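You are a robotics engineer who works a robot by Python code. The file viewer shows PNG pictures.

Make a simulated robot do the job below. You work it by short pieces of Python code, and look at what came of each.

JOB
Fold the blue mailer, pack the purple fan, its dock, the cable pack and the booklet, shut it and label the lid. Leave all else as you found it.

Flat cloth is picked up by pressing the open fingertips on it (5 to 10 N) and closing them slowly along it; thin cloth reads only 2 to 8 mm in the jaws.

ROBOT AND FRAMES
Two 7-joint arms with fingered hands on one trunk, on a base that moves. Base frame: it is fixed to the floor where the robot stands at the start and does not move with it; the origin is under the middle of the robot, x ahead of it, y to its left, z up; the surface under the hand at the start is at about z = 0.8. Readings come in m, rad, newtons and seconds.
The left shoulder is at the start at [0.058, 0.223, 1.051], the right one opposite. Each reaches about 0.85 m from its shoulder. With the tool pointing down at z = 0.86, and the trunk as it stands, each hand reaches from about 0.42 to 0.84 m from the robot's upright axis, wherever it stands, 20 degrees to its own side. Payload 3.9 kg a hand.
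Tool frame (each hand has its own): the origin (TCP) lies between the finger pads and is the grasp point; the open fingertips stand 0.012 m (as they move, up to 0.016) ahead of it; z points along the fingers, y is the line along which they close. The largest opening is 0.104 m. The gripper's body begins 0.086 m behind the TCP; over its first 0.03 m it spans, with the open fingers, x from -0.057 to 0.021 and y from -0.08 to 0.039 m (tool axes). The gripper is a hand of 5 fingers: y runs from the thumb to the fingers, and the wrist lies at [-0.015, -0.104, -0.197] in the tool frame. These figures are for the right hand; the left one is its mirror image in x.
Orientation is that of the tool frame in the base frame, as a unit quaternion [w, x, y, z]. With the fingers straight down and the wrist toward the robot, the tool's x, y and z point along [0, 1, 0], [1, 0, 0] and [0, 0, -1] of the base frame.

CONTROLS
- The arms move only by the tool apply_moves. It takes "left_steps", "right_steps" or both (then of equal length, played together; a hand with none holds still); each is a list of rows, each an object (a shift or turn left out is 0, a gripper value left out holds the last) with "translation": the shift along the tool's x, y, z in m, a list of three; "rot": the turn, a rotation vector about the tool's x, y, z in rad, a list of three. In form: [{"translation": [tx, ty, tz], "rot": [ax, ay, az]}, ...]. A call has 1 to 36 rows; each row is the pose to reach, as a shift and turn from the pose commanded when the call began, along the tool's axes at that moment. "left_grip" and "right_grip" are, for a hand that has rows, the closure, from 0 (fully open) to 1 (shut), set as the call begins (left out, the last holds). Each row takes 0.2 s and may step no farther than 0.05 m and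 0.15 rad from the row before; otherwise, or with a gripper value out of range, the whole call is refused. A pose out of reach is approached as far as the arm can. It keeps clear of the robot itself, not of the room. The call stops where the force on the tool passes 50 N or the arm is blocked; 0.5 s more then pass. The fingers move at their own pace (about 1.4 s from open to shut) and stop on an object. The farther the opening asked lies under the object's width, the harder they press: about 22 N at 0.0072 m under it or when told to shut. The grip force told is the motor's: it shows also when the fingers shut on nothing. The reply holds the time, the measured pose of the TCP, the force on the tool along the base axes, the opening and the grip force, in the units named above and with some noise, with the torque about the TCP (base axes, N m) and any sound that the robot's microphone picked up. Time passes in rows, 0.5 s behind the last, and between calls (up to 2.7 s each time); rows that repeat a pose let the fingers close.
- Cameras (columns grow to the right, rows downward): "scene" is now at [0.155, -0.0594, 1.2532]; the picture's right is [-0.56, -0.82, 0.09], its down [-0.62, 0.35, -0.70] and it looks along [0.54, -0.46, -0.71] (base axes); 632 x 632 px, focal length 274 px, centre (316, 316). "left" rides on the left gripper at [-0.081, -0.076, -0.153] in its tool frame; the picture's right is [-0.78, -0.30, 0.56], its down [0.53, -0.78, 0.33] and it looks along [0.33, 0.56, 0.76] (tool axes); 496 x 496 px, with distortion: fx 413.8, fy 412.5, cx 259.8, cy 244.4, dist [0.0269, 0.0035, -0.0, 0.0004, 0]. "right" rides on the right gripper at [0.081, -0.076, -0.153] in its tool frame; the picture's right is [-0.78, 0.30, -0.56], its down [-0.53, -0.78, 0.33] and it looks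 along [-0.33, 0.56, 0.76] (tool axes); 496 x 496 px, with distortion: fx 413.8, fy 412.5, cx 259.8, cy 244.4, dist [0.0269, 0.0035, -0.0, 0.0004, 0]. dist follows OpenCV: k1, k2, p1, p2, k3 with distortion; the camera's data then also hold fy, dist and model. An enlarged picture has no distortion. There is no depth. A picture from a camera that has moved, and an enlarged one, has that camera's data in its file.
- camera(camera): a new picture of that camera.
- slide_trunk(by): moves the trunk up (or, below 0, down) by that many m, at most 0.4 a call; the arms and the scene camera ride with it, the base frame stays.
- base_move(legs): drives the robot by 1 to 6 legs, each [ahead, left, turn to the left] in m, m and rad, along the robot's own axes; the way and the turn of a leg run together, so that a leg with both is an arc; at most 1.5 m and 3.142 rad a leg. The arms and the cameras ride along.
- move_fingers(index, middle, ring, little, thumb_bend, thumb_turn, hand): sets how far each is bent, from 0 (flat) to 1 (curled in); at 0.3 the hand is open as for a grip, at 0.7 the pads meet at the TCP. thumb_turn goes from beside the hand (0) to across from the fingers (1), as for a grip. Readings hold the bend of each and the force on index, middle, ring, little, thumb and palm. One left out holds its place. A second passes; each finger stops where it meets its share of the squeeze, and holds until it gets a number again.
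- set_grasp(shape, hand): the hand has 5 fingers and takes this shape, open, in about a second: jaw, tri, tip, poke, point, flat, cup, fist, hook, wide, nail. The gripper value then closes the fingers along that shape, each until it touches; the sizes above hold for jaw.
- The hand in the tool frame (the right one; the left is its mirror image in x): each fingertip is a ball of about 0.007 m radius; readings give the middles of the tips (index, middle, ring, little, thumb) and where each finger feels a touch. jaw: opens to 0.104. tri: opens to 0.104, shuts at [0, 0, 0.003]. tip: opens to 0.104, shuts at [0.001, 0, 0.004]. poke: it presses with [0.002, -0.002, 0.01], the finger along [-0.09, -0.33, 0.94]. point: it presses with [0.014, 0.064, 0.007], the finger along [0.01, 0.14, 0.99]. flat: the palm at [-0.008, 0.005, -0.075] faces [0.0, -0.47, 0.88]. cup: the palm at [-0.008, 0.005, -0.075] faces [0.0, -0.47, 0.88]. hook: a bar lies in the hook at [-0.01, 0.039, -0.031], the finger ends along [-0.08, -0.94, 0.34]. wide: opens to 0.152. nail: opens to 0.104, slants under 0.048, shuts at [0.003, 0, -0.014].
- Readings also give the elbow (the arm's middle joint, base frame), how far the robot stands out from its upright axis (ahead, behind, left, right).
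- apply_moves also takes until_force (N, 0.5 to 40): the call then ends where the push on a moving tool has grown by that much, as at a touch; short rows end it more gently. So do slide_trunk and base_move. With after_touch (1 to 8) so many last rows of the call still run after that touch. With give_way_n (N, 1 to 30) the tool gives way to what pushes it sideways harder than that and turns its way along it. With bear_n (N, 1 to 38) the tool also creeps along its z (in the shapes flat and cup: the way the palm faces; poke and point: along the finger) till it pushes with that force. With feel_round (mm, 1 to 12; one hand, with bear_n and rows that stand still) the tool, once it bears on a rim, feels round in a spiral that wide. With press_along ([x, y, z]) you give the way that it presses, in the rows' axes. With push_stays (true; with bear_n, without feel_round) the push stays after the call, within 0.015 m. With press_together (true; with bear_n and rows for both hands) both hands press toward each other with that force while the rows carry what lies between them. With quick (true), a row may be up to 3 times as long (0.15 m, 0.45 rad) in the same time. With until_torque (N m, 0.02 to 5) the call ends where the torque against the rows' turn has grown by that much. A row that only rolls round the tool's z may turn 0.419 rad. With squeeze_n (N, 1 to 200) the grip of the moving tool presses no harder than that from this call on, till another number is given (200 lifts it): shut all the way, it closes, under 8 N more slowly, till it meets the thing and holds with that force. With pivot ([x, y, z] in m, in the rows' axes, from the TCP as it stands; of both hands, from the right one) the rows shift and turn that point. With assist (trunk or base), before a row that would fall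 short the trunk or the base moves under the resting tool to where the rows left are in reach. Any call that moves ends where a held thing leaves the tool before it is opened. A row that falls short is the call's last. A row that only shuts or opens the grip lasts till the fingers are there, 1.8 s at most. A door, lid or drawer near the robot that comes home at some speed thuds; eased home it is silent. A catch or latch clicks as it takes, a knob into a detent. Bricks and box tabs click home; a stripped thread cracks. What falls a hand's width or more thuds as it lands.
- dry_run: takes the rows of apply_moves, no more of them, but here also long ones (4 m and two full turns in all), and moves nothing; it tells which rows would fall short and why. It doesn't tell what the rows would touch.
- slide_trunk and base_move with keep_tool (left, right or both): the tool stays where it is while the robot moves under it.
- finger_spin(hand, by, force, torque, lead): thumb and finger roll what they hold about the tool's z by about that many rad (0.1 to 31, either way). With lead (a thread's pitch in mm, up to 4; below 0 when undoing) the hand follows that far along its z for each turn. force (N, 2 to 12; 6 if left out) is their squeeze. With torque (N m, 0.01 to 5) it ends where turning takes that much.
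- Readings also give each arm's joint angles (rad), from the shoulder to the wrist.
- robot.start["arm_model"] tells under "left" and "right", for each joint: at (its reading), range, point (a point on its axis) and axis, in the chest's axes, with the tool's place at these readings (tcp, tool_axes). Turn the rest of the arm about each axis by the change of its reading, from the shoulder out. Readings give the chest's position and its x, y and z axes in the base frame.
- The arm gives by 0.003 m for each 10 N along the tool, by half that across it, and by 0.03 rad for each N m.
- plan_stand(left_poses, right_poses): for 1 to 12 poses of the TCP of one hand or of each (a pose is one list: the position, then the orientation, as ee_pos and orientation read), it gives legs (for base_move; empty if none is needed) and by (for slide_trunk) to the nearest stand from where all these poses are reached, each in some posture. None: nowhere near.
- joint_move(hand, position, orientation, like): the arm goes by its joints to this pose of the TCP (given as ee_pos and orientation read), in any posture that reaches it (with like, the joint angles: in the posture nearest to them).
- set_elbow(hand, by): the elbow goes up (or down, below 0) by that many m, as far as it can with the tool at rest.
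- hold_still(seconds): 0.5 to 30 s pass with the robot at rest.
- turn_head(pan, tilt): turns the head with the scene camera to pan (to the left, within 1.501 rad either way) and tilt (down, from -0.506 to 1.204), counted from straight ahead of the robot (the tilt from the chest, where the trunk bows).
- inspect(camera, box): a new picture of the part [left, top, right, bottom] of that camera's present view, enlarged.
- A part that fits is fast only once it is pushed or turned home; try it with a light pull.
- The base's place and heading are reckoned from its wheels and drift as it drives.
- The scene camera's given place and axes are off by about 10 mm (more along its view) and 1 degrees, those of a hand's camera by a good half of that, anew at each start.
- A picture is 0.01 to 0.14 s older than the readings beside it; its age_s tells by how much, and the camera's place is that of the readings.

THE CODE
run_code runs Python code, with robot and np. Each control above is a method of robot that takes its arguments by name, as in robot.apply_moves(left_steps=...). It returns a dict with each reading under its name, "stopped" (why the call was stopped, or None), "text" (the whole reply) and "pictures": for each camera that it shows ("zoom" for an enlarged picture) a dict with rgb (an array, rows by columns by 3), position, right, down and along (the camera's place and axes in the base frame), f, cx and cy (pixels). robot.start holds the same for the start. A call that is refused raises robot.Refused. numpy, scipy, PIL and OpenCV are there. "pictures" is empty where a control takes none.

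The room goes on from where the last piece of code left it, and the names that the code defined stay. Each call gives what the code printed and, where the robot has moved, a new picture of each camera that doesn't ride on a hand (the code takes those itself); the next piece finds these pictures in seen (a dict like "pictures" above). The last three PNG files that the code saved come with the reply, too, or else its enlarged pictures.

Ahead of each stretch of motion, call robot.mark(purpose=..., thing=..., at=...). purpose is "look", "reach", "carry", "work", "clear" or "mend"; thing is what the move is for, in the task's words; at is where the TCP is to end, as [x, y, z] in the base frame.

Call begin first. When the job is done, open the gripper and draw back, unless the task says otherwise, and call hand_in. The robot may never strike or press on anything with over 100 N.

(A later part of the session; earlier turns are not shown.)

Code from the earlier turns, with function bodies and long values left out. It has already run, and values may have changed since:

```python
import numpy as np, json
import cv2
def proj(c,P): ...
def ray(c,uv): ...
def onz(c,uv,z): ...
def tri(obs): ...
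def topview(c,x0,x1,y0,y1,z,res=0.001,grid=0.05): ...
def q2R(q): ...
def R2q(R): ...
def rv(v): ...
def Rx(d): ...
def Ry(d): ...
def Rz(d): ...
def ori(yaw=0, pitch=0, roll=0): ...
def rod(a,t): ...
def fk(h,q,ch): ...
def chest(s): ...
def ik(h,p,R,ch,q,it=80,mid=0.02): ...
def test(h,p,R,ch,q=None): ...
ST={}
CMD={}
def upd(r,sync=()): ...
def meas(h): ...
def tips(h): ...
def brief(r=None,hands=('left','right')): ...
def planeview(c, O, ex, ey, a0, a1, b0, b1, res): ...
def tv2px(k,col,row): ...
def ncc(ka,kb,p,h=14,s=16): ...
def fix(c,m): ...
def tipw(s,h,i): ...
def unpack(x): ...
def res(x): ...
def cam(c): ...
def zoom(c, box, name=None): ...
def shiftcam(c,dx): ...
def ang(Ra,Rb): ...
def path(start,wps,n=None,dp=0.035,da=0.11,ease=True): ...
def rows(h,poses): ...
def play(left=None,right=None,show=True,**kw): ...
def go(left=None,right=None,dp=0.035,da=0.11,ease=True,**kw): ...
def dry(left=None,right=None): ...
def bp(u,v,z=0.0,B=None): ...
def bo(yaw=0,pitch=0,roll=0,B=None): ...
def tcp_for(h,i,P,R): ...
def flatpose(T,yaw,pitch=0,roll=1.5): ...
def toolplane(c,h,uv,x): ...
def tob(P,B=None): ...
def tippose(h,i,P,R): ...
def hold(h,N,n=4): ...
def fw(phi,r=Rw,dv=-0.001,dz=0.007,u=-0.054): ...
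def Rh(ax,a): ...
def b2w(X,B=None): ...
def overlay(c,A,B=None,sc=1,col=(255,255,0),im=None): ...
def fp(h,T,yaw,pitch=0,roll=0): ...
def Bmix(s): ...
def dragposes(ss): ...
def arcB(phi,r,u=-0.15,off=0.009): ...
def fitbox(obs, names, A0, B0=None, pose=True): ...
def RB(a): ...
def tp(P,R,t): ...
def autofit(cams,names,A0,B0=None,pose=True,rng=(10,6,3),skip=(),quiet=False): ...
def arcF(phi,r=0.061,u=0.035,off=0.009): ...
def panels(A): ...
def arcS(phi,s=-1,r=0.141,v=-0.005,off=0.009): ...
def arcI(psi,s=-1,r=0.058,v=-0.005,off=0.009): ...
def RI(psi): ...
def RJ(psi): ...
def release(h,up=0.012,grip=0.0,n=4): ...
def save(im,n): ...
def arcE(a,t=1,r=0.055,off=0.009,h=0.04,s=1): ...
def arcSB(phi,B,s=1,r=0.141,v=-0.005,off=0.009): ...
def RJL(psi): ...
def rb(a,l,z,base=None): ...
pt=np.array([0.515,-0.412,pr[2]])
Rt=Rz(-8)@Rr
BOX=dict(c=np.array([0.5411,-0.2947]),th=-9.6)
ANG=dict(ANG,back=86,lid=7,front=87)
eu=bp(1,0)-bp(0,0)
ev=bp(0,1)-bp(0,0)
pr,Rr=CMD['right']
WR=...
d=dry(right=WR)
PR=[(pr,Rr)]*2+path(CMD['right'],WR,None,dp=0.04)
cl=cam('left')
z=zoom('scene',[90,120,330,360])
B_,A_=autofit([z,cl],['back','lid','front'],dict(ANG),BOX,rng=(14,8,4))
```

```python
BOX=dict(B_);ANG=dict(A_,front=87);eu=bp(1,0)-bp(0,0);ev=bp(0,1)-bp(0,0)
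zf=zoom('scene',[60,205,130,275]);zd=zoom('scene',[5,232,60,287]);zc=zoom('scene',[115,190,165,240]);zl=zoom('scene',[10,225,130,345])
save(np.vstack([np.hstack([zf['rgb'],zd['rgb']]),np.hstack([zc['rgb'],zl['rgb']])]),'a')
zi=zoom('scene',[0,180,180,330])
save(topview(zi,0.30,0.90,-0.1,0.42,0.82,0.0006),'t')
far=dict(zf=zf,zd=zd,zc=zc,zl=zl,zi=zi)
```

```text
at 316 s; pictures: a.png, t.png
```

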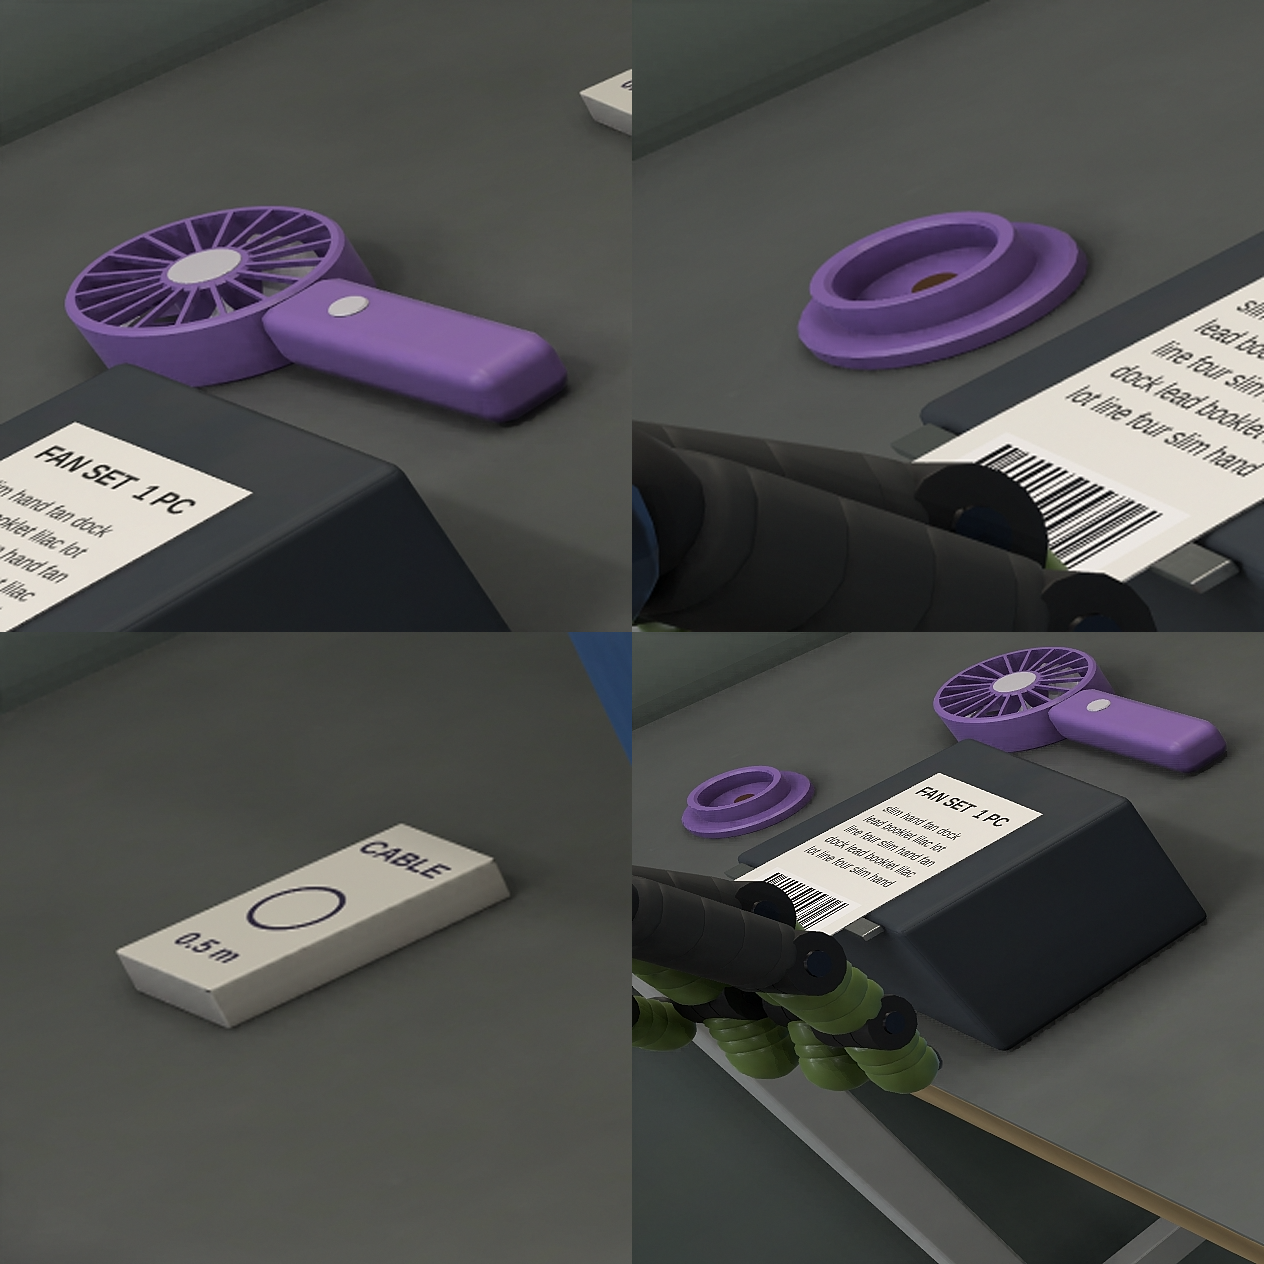

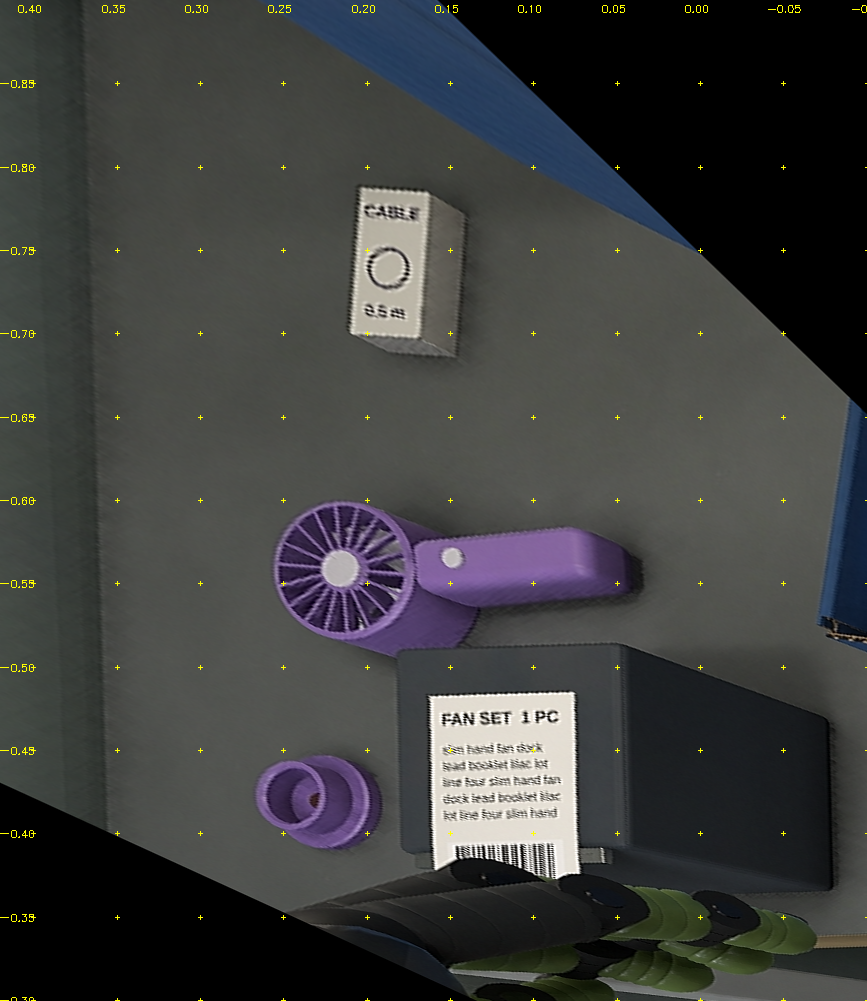

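```python
def chest_at(x,y,hd,dz=0):
    x0,y0,h0=ST['robot x, y, heading'];Rr_=Rz(hd-np.degrees(h0))
    cp=np.array(ST['chest position'])-[x0,y0,0];return (Rr_@cp+[x,y,dz],Rr_@np.array(ST['chest axes']).T)
def hs(s,gam,dn=0,B=None):
    # handshake pose: s=+1 left hand; gam=0 points inward, 90 points to the lid; dn tilts the fingers down
    B=B or BOX;e_u=bp(1,0,0,B)-bp(0,0,0,B);e_v=bp(0,1,0,B)-bp(0,0,0,B);g=np.radians(gam)
    z_=-s*e_u*np.cos(g)+e_v*np.sin(g);y_=s*e_u*np.sin(g)+e_v*np.cos(g)
    z_=z_*np.cos(np.radians(dn))+np.array([0,0,-1.])*np.sin(np.radians(dn))
    return np.array([np.cross(y_,z_),y_,z_]).T
qL0=[1.3,0.7,-0.9,1.5,1.0,-1.3,0.3]
for (x,y,hd) in [(0.02,-0.22,-8),(0.05,-0.2,-8)]:
    c_=chest_at(x,y,hd);print(x,y,hd)
    for nm,p_,R_ in [('fan',[0.56,0.125,0.815],ori(5,10)),('fanpl',bp(-0.005,0.025,0.012),bo(0,10)),('dock',[0.428,0.255,0.815],ori(10,0)),('dockpl',bp(-0.05,-0.03,0.012),bo(-50,0)),('cable',[0.745,0.195,0.812],ori(-4,0)),('cablepl',bp(0.04,-0.04,0.012),bo(-90,0)),('book',[0.80,-0.07,0.812],ori(0,0)),('book2',[0.80,-0.07,0.812],ori(-85,0,0)),('bookpl',bp(0.04,0.02,0.04),bo(-90,0)),('flap0',bp(0.165,0.07,0.18),hs(1,15,15)),('flap1',bp(0.112,0.02,0.175),hs(1,65,15)),('flap2',bp(0.112,-0.02,0.14),hs(1,65,30))]:
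        print(nm,end=' ');test('left',p_,R_,c_,qL0)
```

```text
0.02 -0.22 -8
fan left [0.56 0.12 0.82] err 0.000 0.000 [ 0.65  1.4  -0.79  2.03  0.6  -0.92  1.11] elbow [0.19 0.31 1.04] wrist [0.42 0.13 0.99]
fanpl left [ 0.57 -0.31  0.81] err 0.000 0.000 [ 1.24  0.26 -1.37  1.69  0.36 -1.5   1.34] elbow [0.39 0.02 0.96] wrist [ 0.43 -0.28  0.99]
dock left [0.43 0.26 0.82] err 0.000 0.000 [ 0.69  1.97 -1.16  2.09  0.89 -0.46  1.08] elbow [0.08 0.31 1.19] wrist [0.32 0.25 1.01]
dockpl left [ 0.51 -0.35  0.81] err 0.000 0.000 [ 1.26  0.32 -1.3   1.67  0.93 -1.14  0.43] elbow [0.39 0.04 0.97] wrist [ 0.46 -0.25  1.01]
cable left [0.74 0.2  0.81] err 0.000 0.000 [ 1.22  0.82 -0.81  0.8   1.12 -0.99 -0.1 ] elbow [0.34 0.19 1.  ] wrist [0.64 0.22 1.01]
cablepl left [ 0.51 -0.26  0.81] err 0.000 0.000 [ 1.23  0.5  -1.17  1.56  1.55 -1.21 -0.67] elbow [0.38 0.1  0.97] wrist [ 0.54 -0.16  1.01]
book left [ 0.8  -0.07  0.81] err 0.000 0.000 [ 1.38  0.31 -1.    0.64  0.76 -1.01  0.45] elbow [0.41 0.04 1.01] wrist [ 0.7  -0.05  1.01]
book2 left [ 0.8  -0.07  0.81] err 0.073 0.069 [ 1.53  0.21 -0.88  0.09  1.53 -1.38 -1.59] elbow [0.42 0.01 1.06] wrist [0.72 0.02 1.02]
bookpl left [ 0.57 -0.27  0.84] err 0.000 0.000 [ 1.33  0.39 -1.14  1.27  1.63 -1.28 -0.82] elbow [0.4  0.06 1.  ] wrist [ 0.6  -0.16  1.04]
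flap0 left [ 0.63 -0.15  0.98] err 0.000 0.000 [ 0.71  0.74 -0.41  1.81  1.15 -0.66  1.23] elbow [0.28 0.19 0.9 ] wrist [0.51 0.03 1.02]
flap1 left [ 0.58 -0.19  0.98] err 0.000 0.000 [ 0.44 -0.01 -0.5   2.18 -0.67 -1.35  1.94] elbow [ 0.21 -0.03  0.79] wrist [ 0.36 -0.18  1.01]
flap2 left [ 0.54 -0.19  0.94] err 0.000 0.000 [ 0.4  -0.08 -0.52  2.26 -0.68 -1.59  1.69] elbow [ 0.2  -0.05  0.79] wrist [ 0.33 -0.18  1.03]
0.05 -0.2 -8
fan left [0.56 0.12 0.82] err 0.000 0.000 [ 0.61  1.44 -0.8   2.15  0.53 -0.97  1.23] elbow [0.21 0.33 1.05] wrist [0.42 0.13 0.99]
fanpl left [ 0.57 -0.31  0.81] err 0.000 0.000 [ 1.27  0.21 -1.43  1.73  0.36 -1.57  1.43] elbow [0.43 0.03 0.97] wrist [ 0.43 -0.28  0.99]
dock left [0.43 0.26 0.82] err 0.000 0.000 [ 0.76  2.02 -1.27  2.22  0.73 -0.49  1.23] elbow [0.1  0.33 1.2 ] wrist [0.32 0.25 1.01]
dockpl left [ 0.51 -0.35  0.81] err 0.000 0.000 [ 1.28  0.28 -1.35  1.72  0.87 -1.16  0.54] elbow [0.43 0.05 0.97] wrist [ 0.46 -0.25  1.01]
cable left [0.74 0.2  0.81] err 0.000 0.000 [ 1.13  0.93 -0.84  1.08  1.1  -1.    0.1 ] elbow [0.34 0.24 1.  ] wrist [0.64 0.22 1.01]
cablepl left [ 0.51 -0.26  0.81] err 0.000 0.000 [ 1.22  0.49 -1.2   1.65  1.5  -1.18 -0.55] elbow [0.41 0.12 0.97] wrist [ 0.54 -0.16  1.01]
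book left [ 0.8  -0.07  0.81] err 0.000 0.000 [ 1.32  0.4  -1.05  0.91  0.72 -1.1   0.62] elbow [0.43 0.09 1.  ] wrist [ 0.7  -0.05  1.01]
book2 left [ 0.8  -0.07  0.81] err 0.054 0.040 [ 1.45  0.28 -0.87  0.33  1.51 -1.41 -1.43] elbow [0.44 0.05 1.03] wrist [0.75 0.03 1.01]
bookpl left [ 0.57 -0.27  0.84] err 0.000 0.000 [ 1.32  0.39 -1.17  1.39  1.6  -1.25 -0.7 ] elbow [0.43 0.08 0.99] wrist [ 0.6  -0.16  1.04]
flap0 left [ 0.63 -0.15  0.98] err 0.000 0.000 [ 0.64  0.71 -0.38  1.94  1.   -0.71  1.36] elbow [0.3  0.2  0.89] wrist [0.51 0.03 1.02]
flap1 left [ 0.58 -0.19  0.98] err 0.000 0.000 [ 0.4  -0.05 -0.6   2.23 -0.77 -1.4   1.95] elbow [ 0.23 -0.02  0.79] wrist [ 0.36 -0.18  1.01]
flap2 left [ 0.54 -0.19  0.94] err 0.000 0.000 [ 0.35 -0.14 -0.62  2.3  -0.8  -1.62  1.69] elbow [ 0.21 -0.05  0.78] wrist [ 0.33 -0.18  1.03]
at 316 s; pictures: none, as the robot has not moved
```

```python
def leg_to(x,y,hd):
    x0,y0,h0=ST['robot x, y, heading'];d=np.radians(hd)-h0
    dv=np.array([[np.cos(h0),np.sin(h0)],[-np.sin(h0),np.cos(h0)]])@[x-x0,y-y0]
    V=np.eye(2) if abs(d)<1e-4 else np.array([[np.sin(d),np.cos(d)-1],[1-np.cos(d),np.sin(d)]])/d
    a=np.linalg.solve(V,dv);return [float(a[0]),float(a[1]),float(d)]
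L=leg_to(0.025,-0.225,-8);print(L)
robot.mark(purpose='reach',thing='purple fan',at=[0.44,0.08,1.0])
r=upd(robot.base_move(legs=[L]),('left','right'));brief();print(ST['robot x, y, heading'],ST['stands out'])
cs=cam('scene');cl=cam('left');cr=cam('right')
z=zoom('scene',[196,130,436,370])
B_,A_=autofit([z,cr],['back','lid','front'],dict(ANG),BOX,rng=(25,14,8,4))
save(overlay(z,A_,B_,1.5),'a');save(cv2.resize(cl['rgb'],None,fx=2,fy=2),'l')
```

```text
[0.042663586347915144, 0.6276263405473503, -0.6136263401595463]
left p [0.4272 0.0949 0.9993] F [-0.4, 0.7, 0.1] w 0.0755 ff [0.0, 0.0, 0.1, 0.1, 0.1, 0.0] q [0.567, 2.281, -0.475, 2.449, 1.349, -0.499, 0.967]
right p [ 0.4292 -0.5294  0.9811] F [1.0, -0.6, -0.6] w 0.0516 ff [0.1, 0.0, 0.0, 0.0, 0.1, 0.0] q [1.796, 1.466, -1.531, 2.386, 0.988, -0.922, 0.873]
[0.0167, -0.2128, -0.131] [0.503, 0.41, 0.555, 0.615]
{'c': array([ 0.538 , -0.2914]), 'th': -7.78} {'back': 87.2, 'lid': 7.2, 'front': 85.9, 'sideR': 92.4, 'sideL': 90.0, 'earBR': 90.0, 'earFR': 90.0, 'inR': 180.0, 'earBL': 90.0, 'earFL': 90.0, 'inL': 180.0} 333 med 0.64
at 319 s; pictures: scene, a.png, l.png
```

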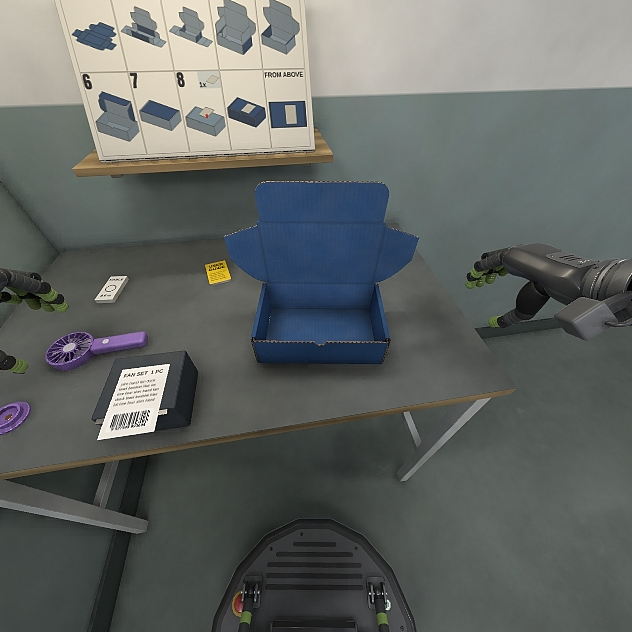

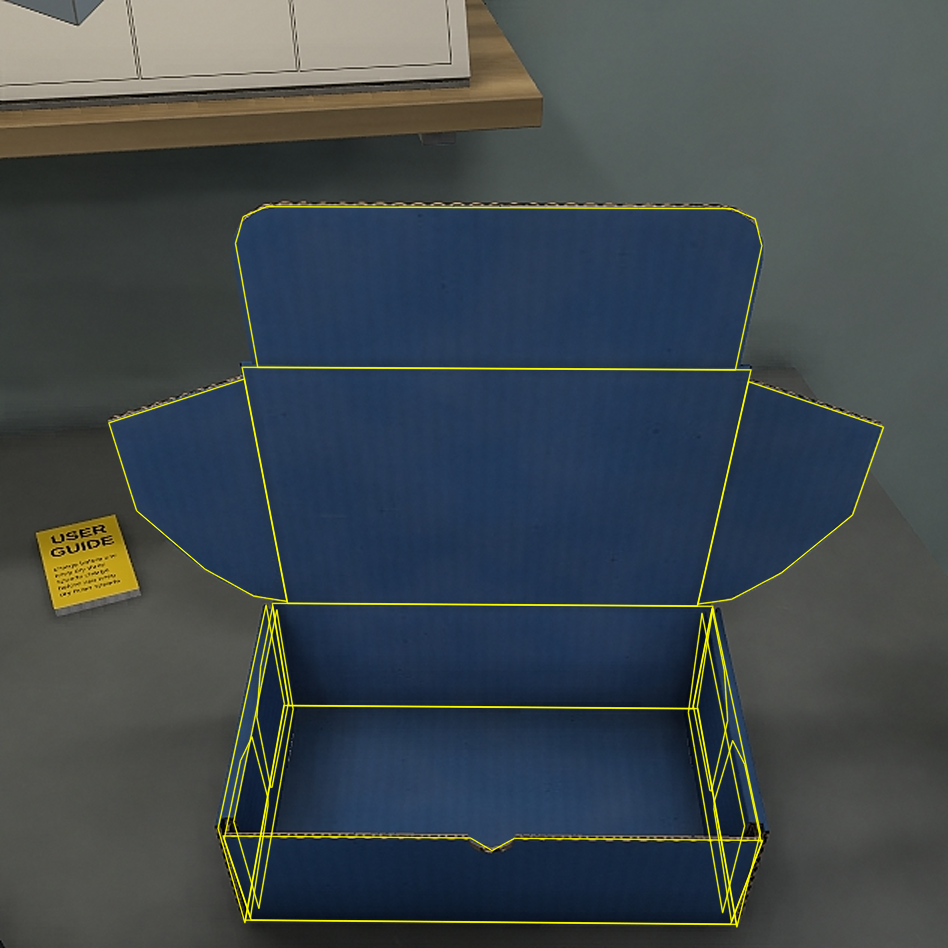

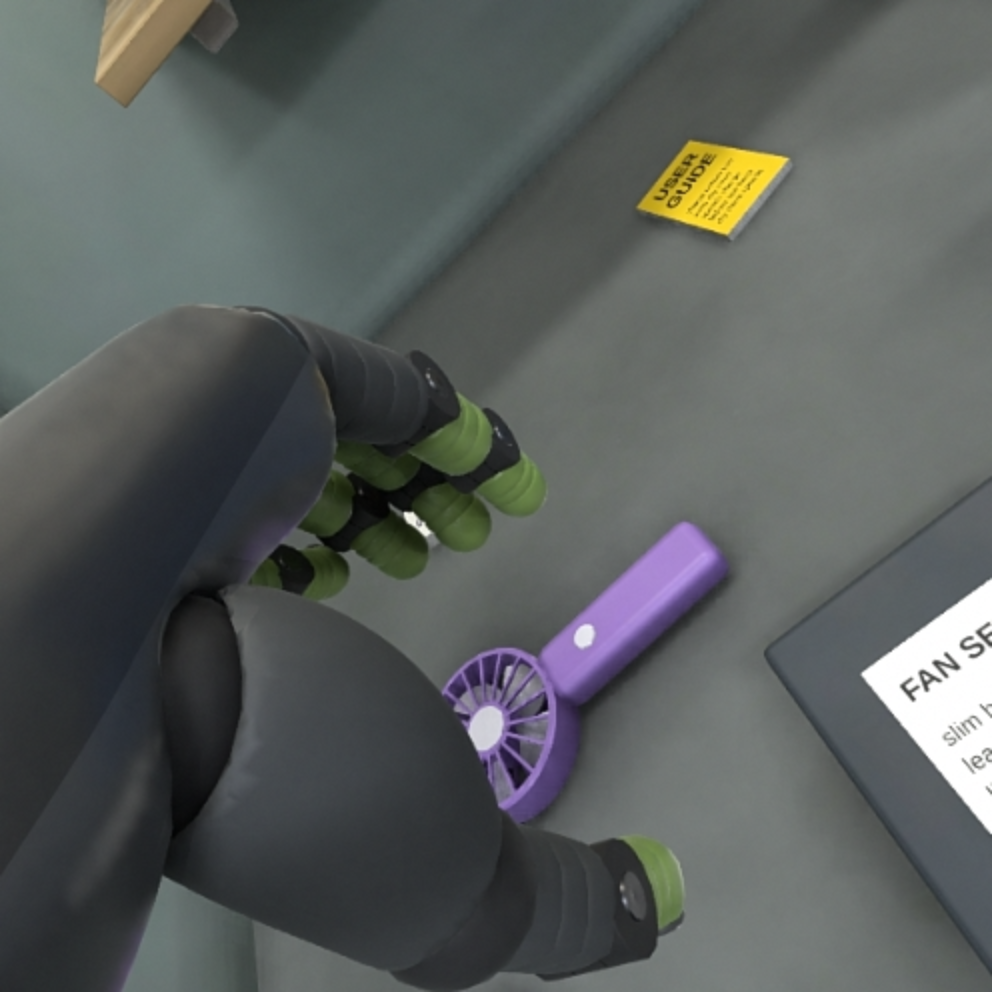

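```python
BOX=dict(B_);ANG=dict(A_);eu=bp(1,0)-bp(0,0);ev=bp(0,1)-bp(0,0)
zf=zoom('scene',[40,295,155,410]);zb=zoom('scene',[190,245,245,300]);zc=zoom('scene',[85,262,140,317]);zl=zoom('scene',[80,335,210,465])
lf=zoom('left',[205,245,385,425]);lb=zoom('left',[310,50,405,145])
save(np.vstack([np.hstack([zf['rgb'],zb['rgb']]),np.hstack([zc['rgb'],zl['rgb']])]),'a')
save(np.hstack([cv2.resize(lf['rgb'],(632,632)),cv2.resize(lb['rgb'],(632,632))]),'b')
zi=zoom('scene',[0,230,260,490])
save(np.hstack([topview(zi,0.30,0.90,-0.12,0.36,0.825,0.0007),topview(cl,0.30,0.90,-0.12,0.36,0.825,0.0007)]),'t')
print(lf['rgb'].shape)
```

```text
(496, 496, 3)
at 319 s; pictures: a.png, b.png, t.png
```

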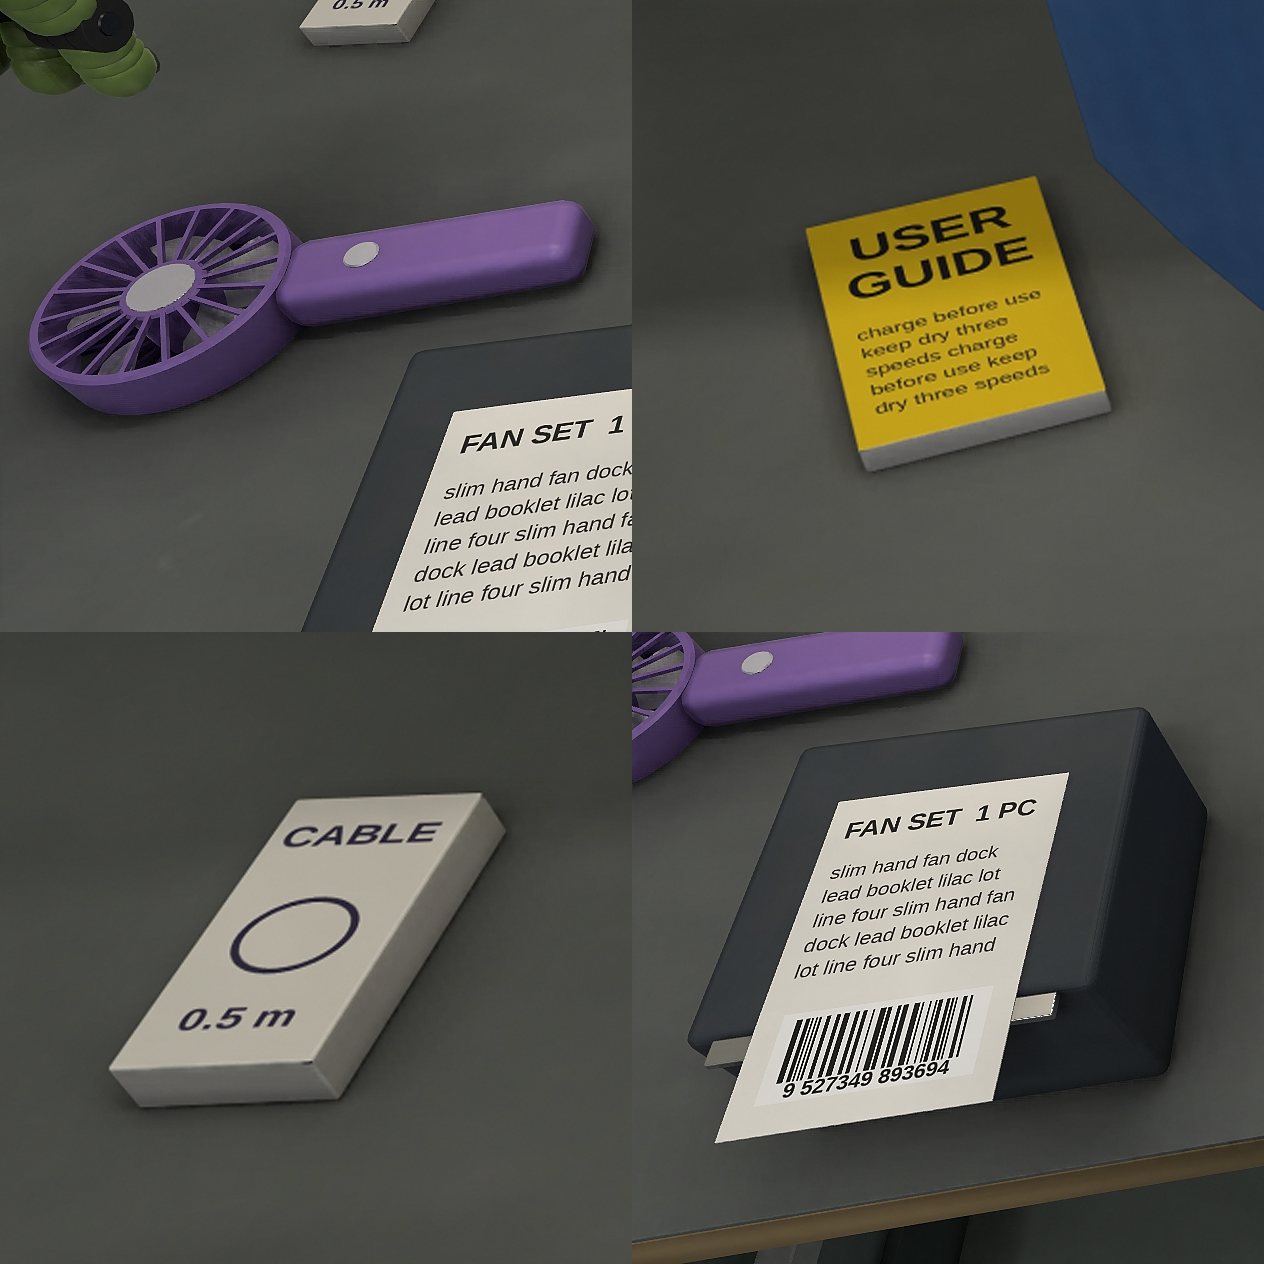

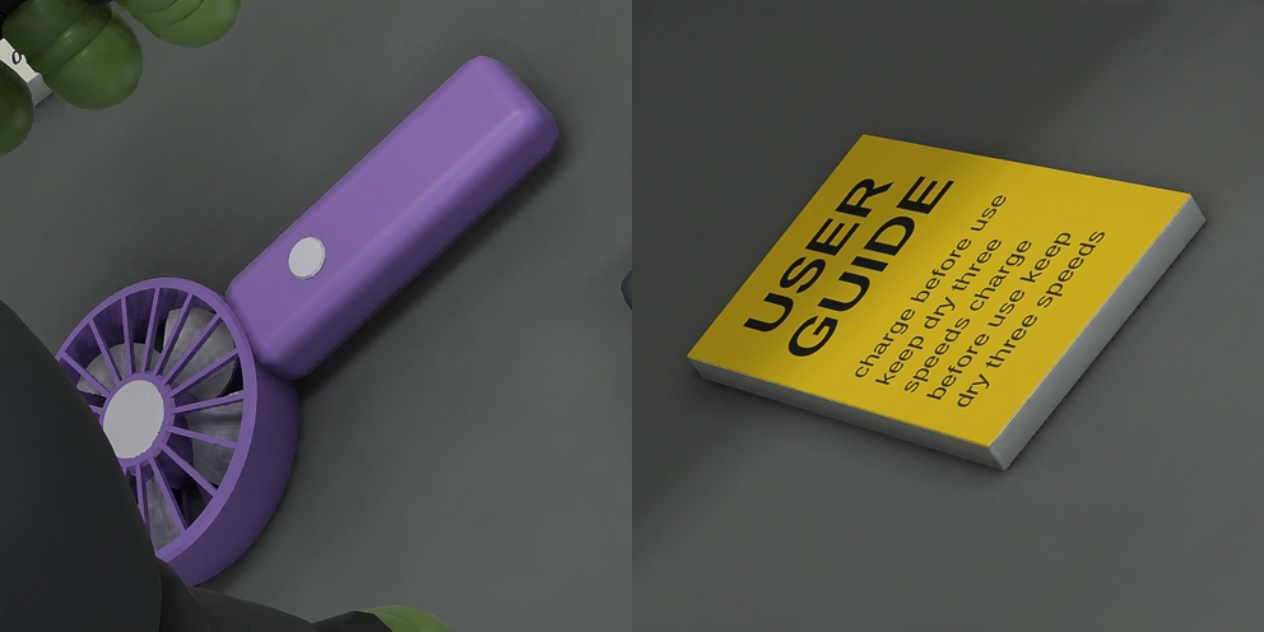

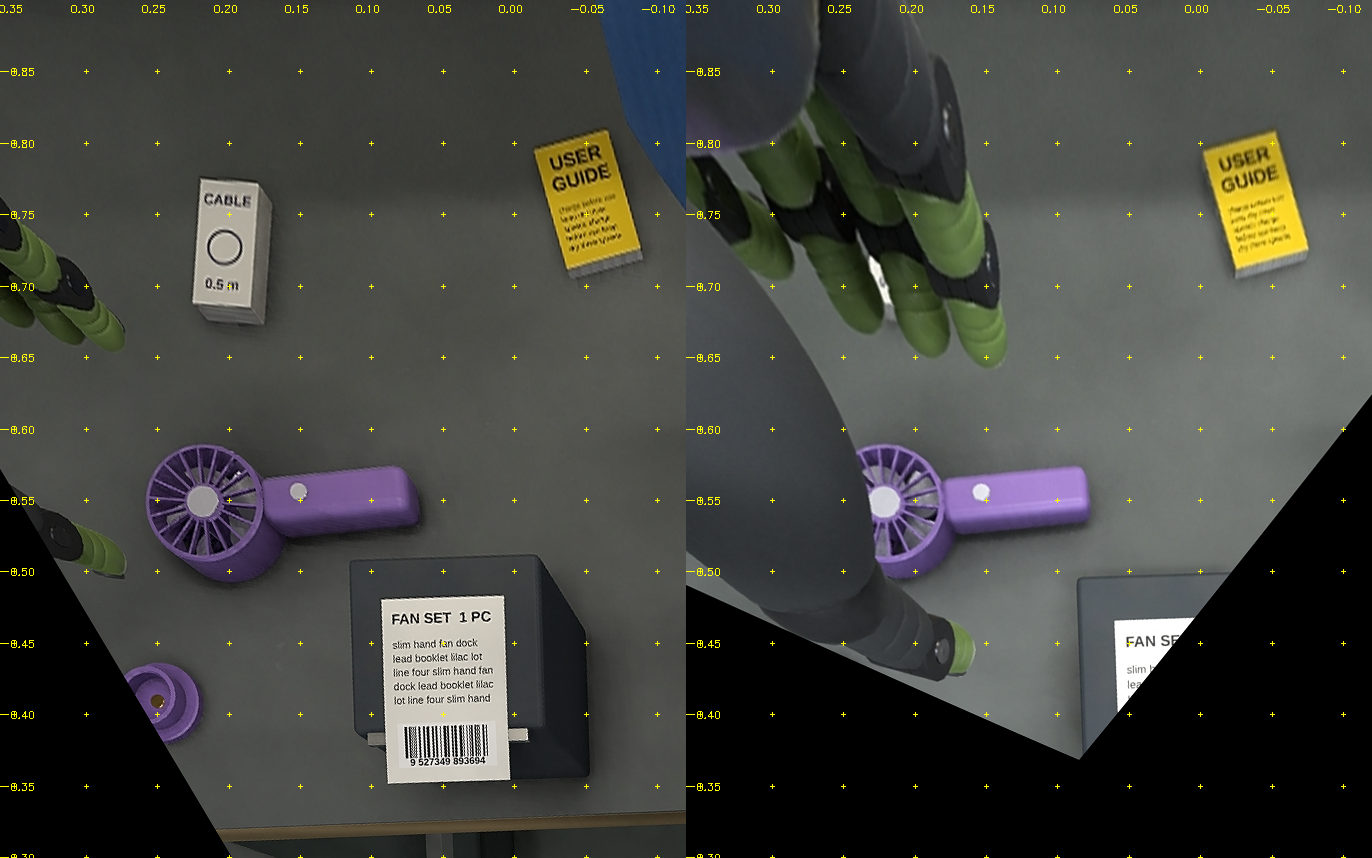

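```python
k=496/632
def T2(a,b,ca,cb): return tri([(ca,a),(cb,(b[0]*k,b[1]*k))])
print('hub',T2((160,287),(133,419),zf,lf));print('button',T2((360,254),(307,257),zf,lf))
bk=[((806-632,228),(688-632,357)),((1036-632,176),(863-632,135)),((1104-632,391),(1190-632,194)),((861-632,451),(989-632,447)),((1111-632,411),(1206-632,221)),((868-632,472),(1005-632,470))]
for a,b in bk: print('book',T2(a,b,zb,lb))
for a in [(297,800-632),(481,793-632),(315,1062-632),(109,1068-632)]: print('cable',onz(zc,a,0.8155))
for a in [(506,832-632),(338,1099-632),(141,1108-632)]: print('cable bottom',onz(zc,a,0.8005))
print('label',tri([(zl,(839-632,802-632)),(cl,(861/2,672/2))]),'disp',tri([(zl,(806-632,749-632)),(cl,(768/2,655/2))]))
print('fanhead bottom',onz(zf,(118,413),0.8005))
```

```text
hub (array([0.5553, 0.2267, 0.8165]), [0.0008690707606513921, 0.0008690707606514112])
button (array([0.5591, 0.1551, 0.8205]), [0.0005277063388572661, 0.00052770633885709])
book (array([ 0.8241, -0.0037,  0.804 ]), [3.0762454091972995e-05, 3.076245409197913e-05])
book (array([ 0.8389, -0.0575,  0.8041]), [0.00017562329503466664, 0.00017562329503452263])
book (array([ 0.75  , -0.0818,  0.8058]), [0.00025027693021477057, 0.0002502769302146116])
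book (array([ 0.7366, -0.0285,  0.8045]), [3.91579329720858e-05, 3.9157932972168724e-05])
book (array([ 0.7504, -0.0819,  0.799 ]), [7.813321857290204e-05, 7.813321857311773e-05])
book (array([ 0.7363, -0.0284,  0.7984]), [4.552052832146353e-06, 4.552052832231471e-06])
cable [0.7867 0.2286 0.8155]
cable [0.7841 0.1878 0.8155]
cable [0.6955 0.1923 0.8155]
cable [0.699  0.2344 0.8155]
cable bottom [0.7887 0.191  0.8005]
cable bottom [0.7003 0.1972 0.8005]
cable bottom [0.7027 0.2379 0.8005]
label (array([0.4424, 0.0545, 0.8775]), [0.0004041320773495284, 0.0004041320773495459]) disp (array([0.4672, 0.0757, 0.8749]), [0.001526100262697436, 0.0015261002626973362])
fanhead bottom [0.5121 0.2311 0.8005]
at 319 s; pictures: none, as the robot has not moved
```

```python
robot.mark(purpose='reach',thing='purple fan',at=[0.561,0.13,0.8165])
r=upd(robot.set_grasp(shape='tri',hand='left'));print(ST['left_fingertips'],ST['left_bend'])
Rf=ori(5,6);Pf=np.array([0.5612,0.130,0.8165])
r=go(left=[(Pf+[-0.05,-0.008,0.13],ori(1,8)),(Pf+[-0.004,0,0.055],Rf)],left_grip=0.42,squeeze_n=200)
print(ST['left_fingertips'])
cl=cam('left');cs=cam('scene')
save(cv2.resize(cl['rgb'],None,fx=2,fy=2),'l')
save(np.hstack([topview(zi,0.46,0.66,0.04,0.28,0.822,0.0004),topview(cl,0.46,0.66,0.04,0.28,0.822,0.0004)]),'t')
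```

```text
[[-0.0076, 0.0582, 0.0033], [0.0088, 0.0589, 0.0043], [0.0247, -0.0081, -0.0497], [0.0357, -0.0102, -0.0562], [0.0003, -0.0596, 0.002]] [0.31, 0.3, 0.92, 0.93, 0.35, 0.98]
  > left joints allow a turn about the tool's z of: [0.349, -2.443]
left p [0.5606 0.1315 0.8706] F [0.5, -0.3, 0.3] w 0.0599 ff [0.0, 0.0, 0.0, 0.1, 0.0, 0.0] q [-0.431, 1.986, 0.178, 2.012, 0.881, -0.668, 1.363]
right p [ 0.4299 -0.5289  0.9819] F [0.0, -0.5, 0.1] w 0.0516 ff [0.1, 0.0, 0.1, 0.0, 0.2, 0.0] q [1.798, 1.466, -1.529, 2.386, 0.99, -0.923, 0.873]
[[-0.0087, 0.0365, 0.0037], [0.0095, 0.0368, 0.0036], [0.0248, -0.0068, -0.0556], [0.0362, -0.0078, -0.0614], [-0.0003, -0.0376, 0.0031]]
at 322 s; pictures: scene, l.png, t.png
```

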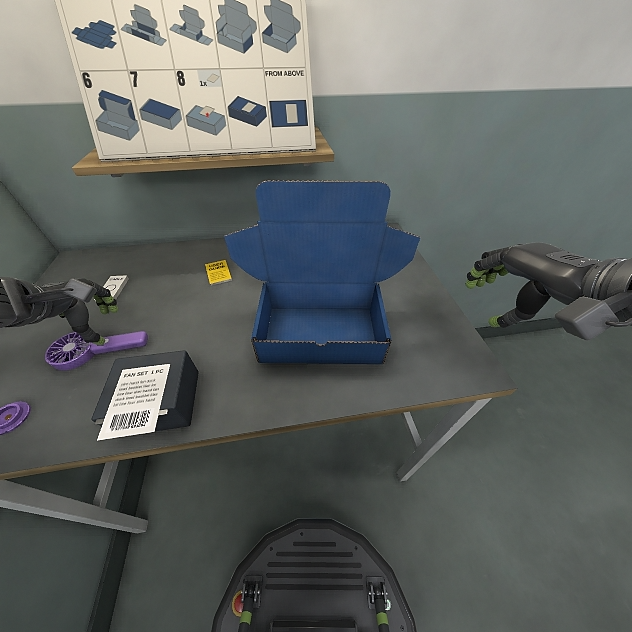

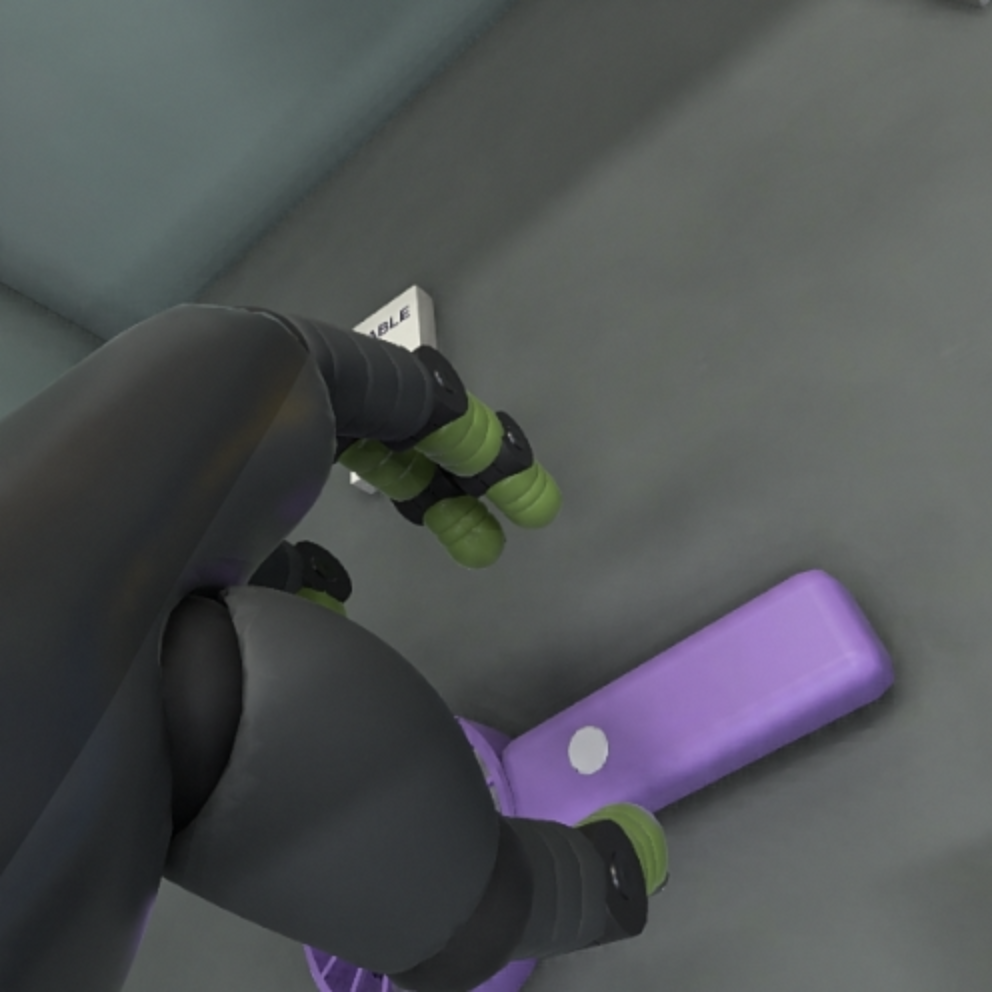

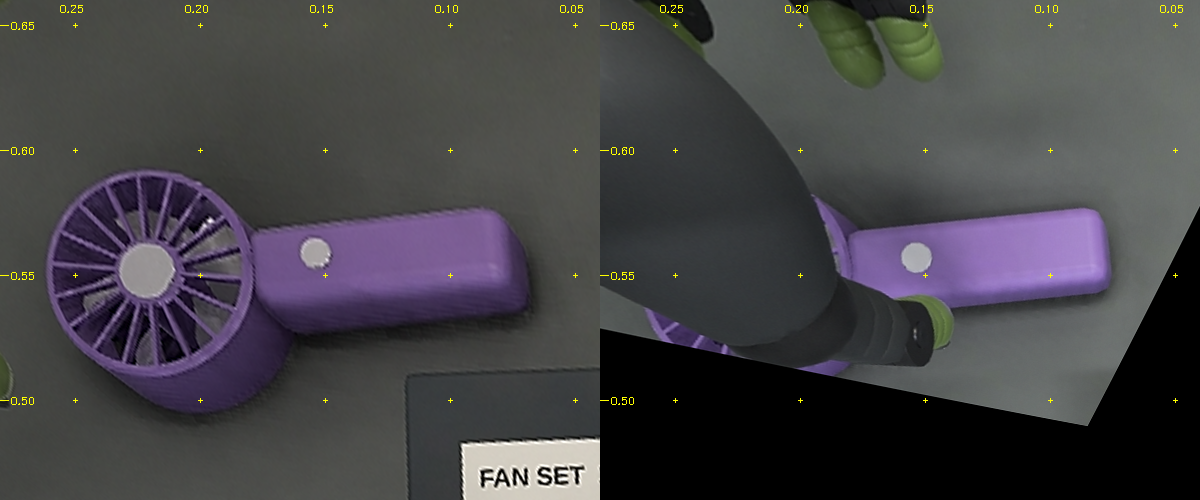

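```python
Pf=np.array([0.5592,0.140,0.8165])
print(ST['left_elbow'])
Rpl=bo(0,6);Ppl=bp(-0.024,0.022,0.016)
Wc=[(Pf+[-0.004,-0.005,0.06],Rf),(Pf+[-0.008,-0.08,0.105],ori(2,6)),(bp(0.10,-0.008,0.115),bo(2,6)),(bp(-0.005,0.004,0.105),Rpl),(bp(-0.024,0.016,0.06),Rpl),(Ppl,Rpl)]
d=dry(left=[(Pf,Rf)]+Wc)
r=go(left=[(Pf+[0,0,0.02],Rf),(Pf,Rf)],dp=0.018,show=False)
r=play(left=[(Pf,Rf)],left_grip=1.0,squeeze_n=200)
print(ST['left_touch'],ST['left_grasp_force'])
```

```text
[0.2161, 0.2906, 1.1959]
left hand would fall short: row 5, 6, 7 (row 5: joint 1, 2 at its end (1 is at the shoulder); short by 0.107 m and 0.035 rad; another posture of the arm reaches the last pose; with assist the robot looks for a place from which the rows are in reach)
left fingertips at the last pose, as now bent (base frame): [[0.595, -0.331, 0.818], [0.597, -0.313, 0.818], [0.55, -0.29, 0.872], [0.55, -0.279, 0.879], [0.522, -0.312, 0.811]]
  > left joints allow a turn about the tool's z of: [6.283, -2.443]
left p [0.5642 0.1415 0.8156] F [0.7, 0.4, -0.4] w 0.026 ff [9.9, 10.5, 0.0, 0.0, 20.0, 0.1] q [-0.674, 1.95, 0.279, 1.957, 0.672, -0.625, 1.497]
right p [ 0.4299 -0.529   0.9818] F [-0.6, -0.1, -0.4] w 0.0516 ff [0.0, 0.0, 0.0, 0.0, 0.1, 0.0] q [1.798, 1.466, -1.529, 2.386, 0.99, -0.923, 0.873]
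[[-0.0089, 0.0148, 0.0036], [0.0091, 0.0145, 0.0029], None, None, [0.0, -0.0174, 0.0022]] 21.7
at 326 s; pictures: scene
```

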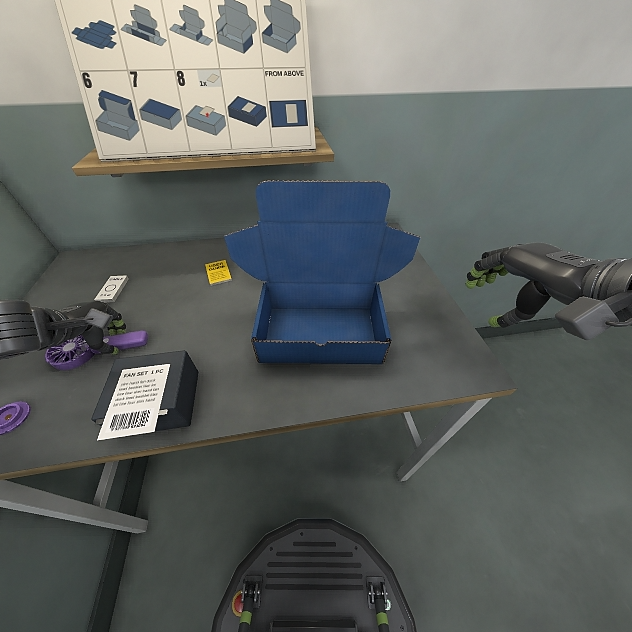

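```python
off=meas('left')[0]-CMD['left'][0];CMD['left']=meas('left');Pf,Rf=CMD['left']
robot.mark(purpose='carry',thing='purple fan',at=[float(x) for x in Ppl])
r=go(left=[(Pf+[-0.002,-0.002,0.04],Rf),(Pf+[-0.012,-0.05,0.10],ori(3,6))],dp=0.025)
print(ST['left_elbow'])
r=upd(robot.set_elbow(hand='left',by=-0.2));brief(r);print(ST['left_elbow'],CMD['left'][0])
Wc=[(bp(0.10,-0.008,0.115),bo(2,6)),(bp(-0.005,0.004,0.105),Rpl),(bp(-0.024,0.016,0.06),Rpl),(Ppl,Rpl)]
d=dry(left=Wc)
cl=cam('left');zs=zoom('scene',[20,240,200,420])
save(np.hstack([cv2.resize(cl['rgb'],(632,632)),zs['rgb']]),'l')
```

```text
> left joints allow a turn about the tool's z of: [0.349, -2.269]
left p [0.5481 0.0898 0.9152] F [0.2, 0.9, -0.8] w 0.0245 ff [10.0, 9.7, 0.1, 0.1, 19.6, 0.0] q [-0.333, 2.072, 0.209, 2.115, 0.997, -0.742, 1.367]
right p [ 0.4299 -0.529   0.9817] F [0.0, 0.2, -0.9] w 0.0516 ff [0.1, 0.0, 0.1, 0.1, 0.0, 0.0] q [1.798, 1.466, -1.529, 2.386, 0.99, -0.923, 0.873]
[0.2131, 0.2777, 1.2295]
  > left hand out of reach, approached as far as the arm can: row 1
left p [0.5473 0.0906 0.9156] F [-1.0, -0.8, -1.3] w 0.0238 ff [10.8, 10.0, 0.1, 0.0, 20.8, 0.0] q [-1.014, 1.758, 1.114, 2.117, 0.979, -1.082, 1.082]
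right p [ 0.4298 -0.5288  0.9819] F [0.0, -0.1, 0.2] w 0.0516 ff [0.0, 0.0, 0.0, 0.1, 0.0, 0.1] q [1.812, 1.466, -1.532, 2.388, 0.998, -0.927, 0.869]
[0.2075, 0.3098, 1.1177] [0.5522 0.0915 0.9156]
left hand would fall short: row 2, 3, 4 (row 2: joint 1, 2 at its end (1 is at the shoulder); short by 0.11 m and 0.035 rad; another posture of the arm reaches the last pose; with assist the robot looks for a place from which the rows are in reach)
left fingertips at the last pose, as now bent (base frame): [[0.57, -0.33, 0.815], [0.573, -0.312, 0.815], [0.546, -0.292, 0.881], [0.546, -0.28, 0.886], [0.531, -0.314, 0.812]]
at 330 s; pictures: scene, l.png
```

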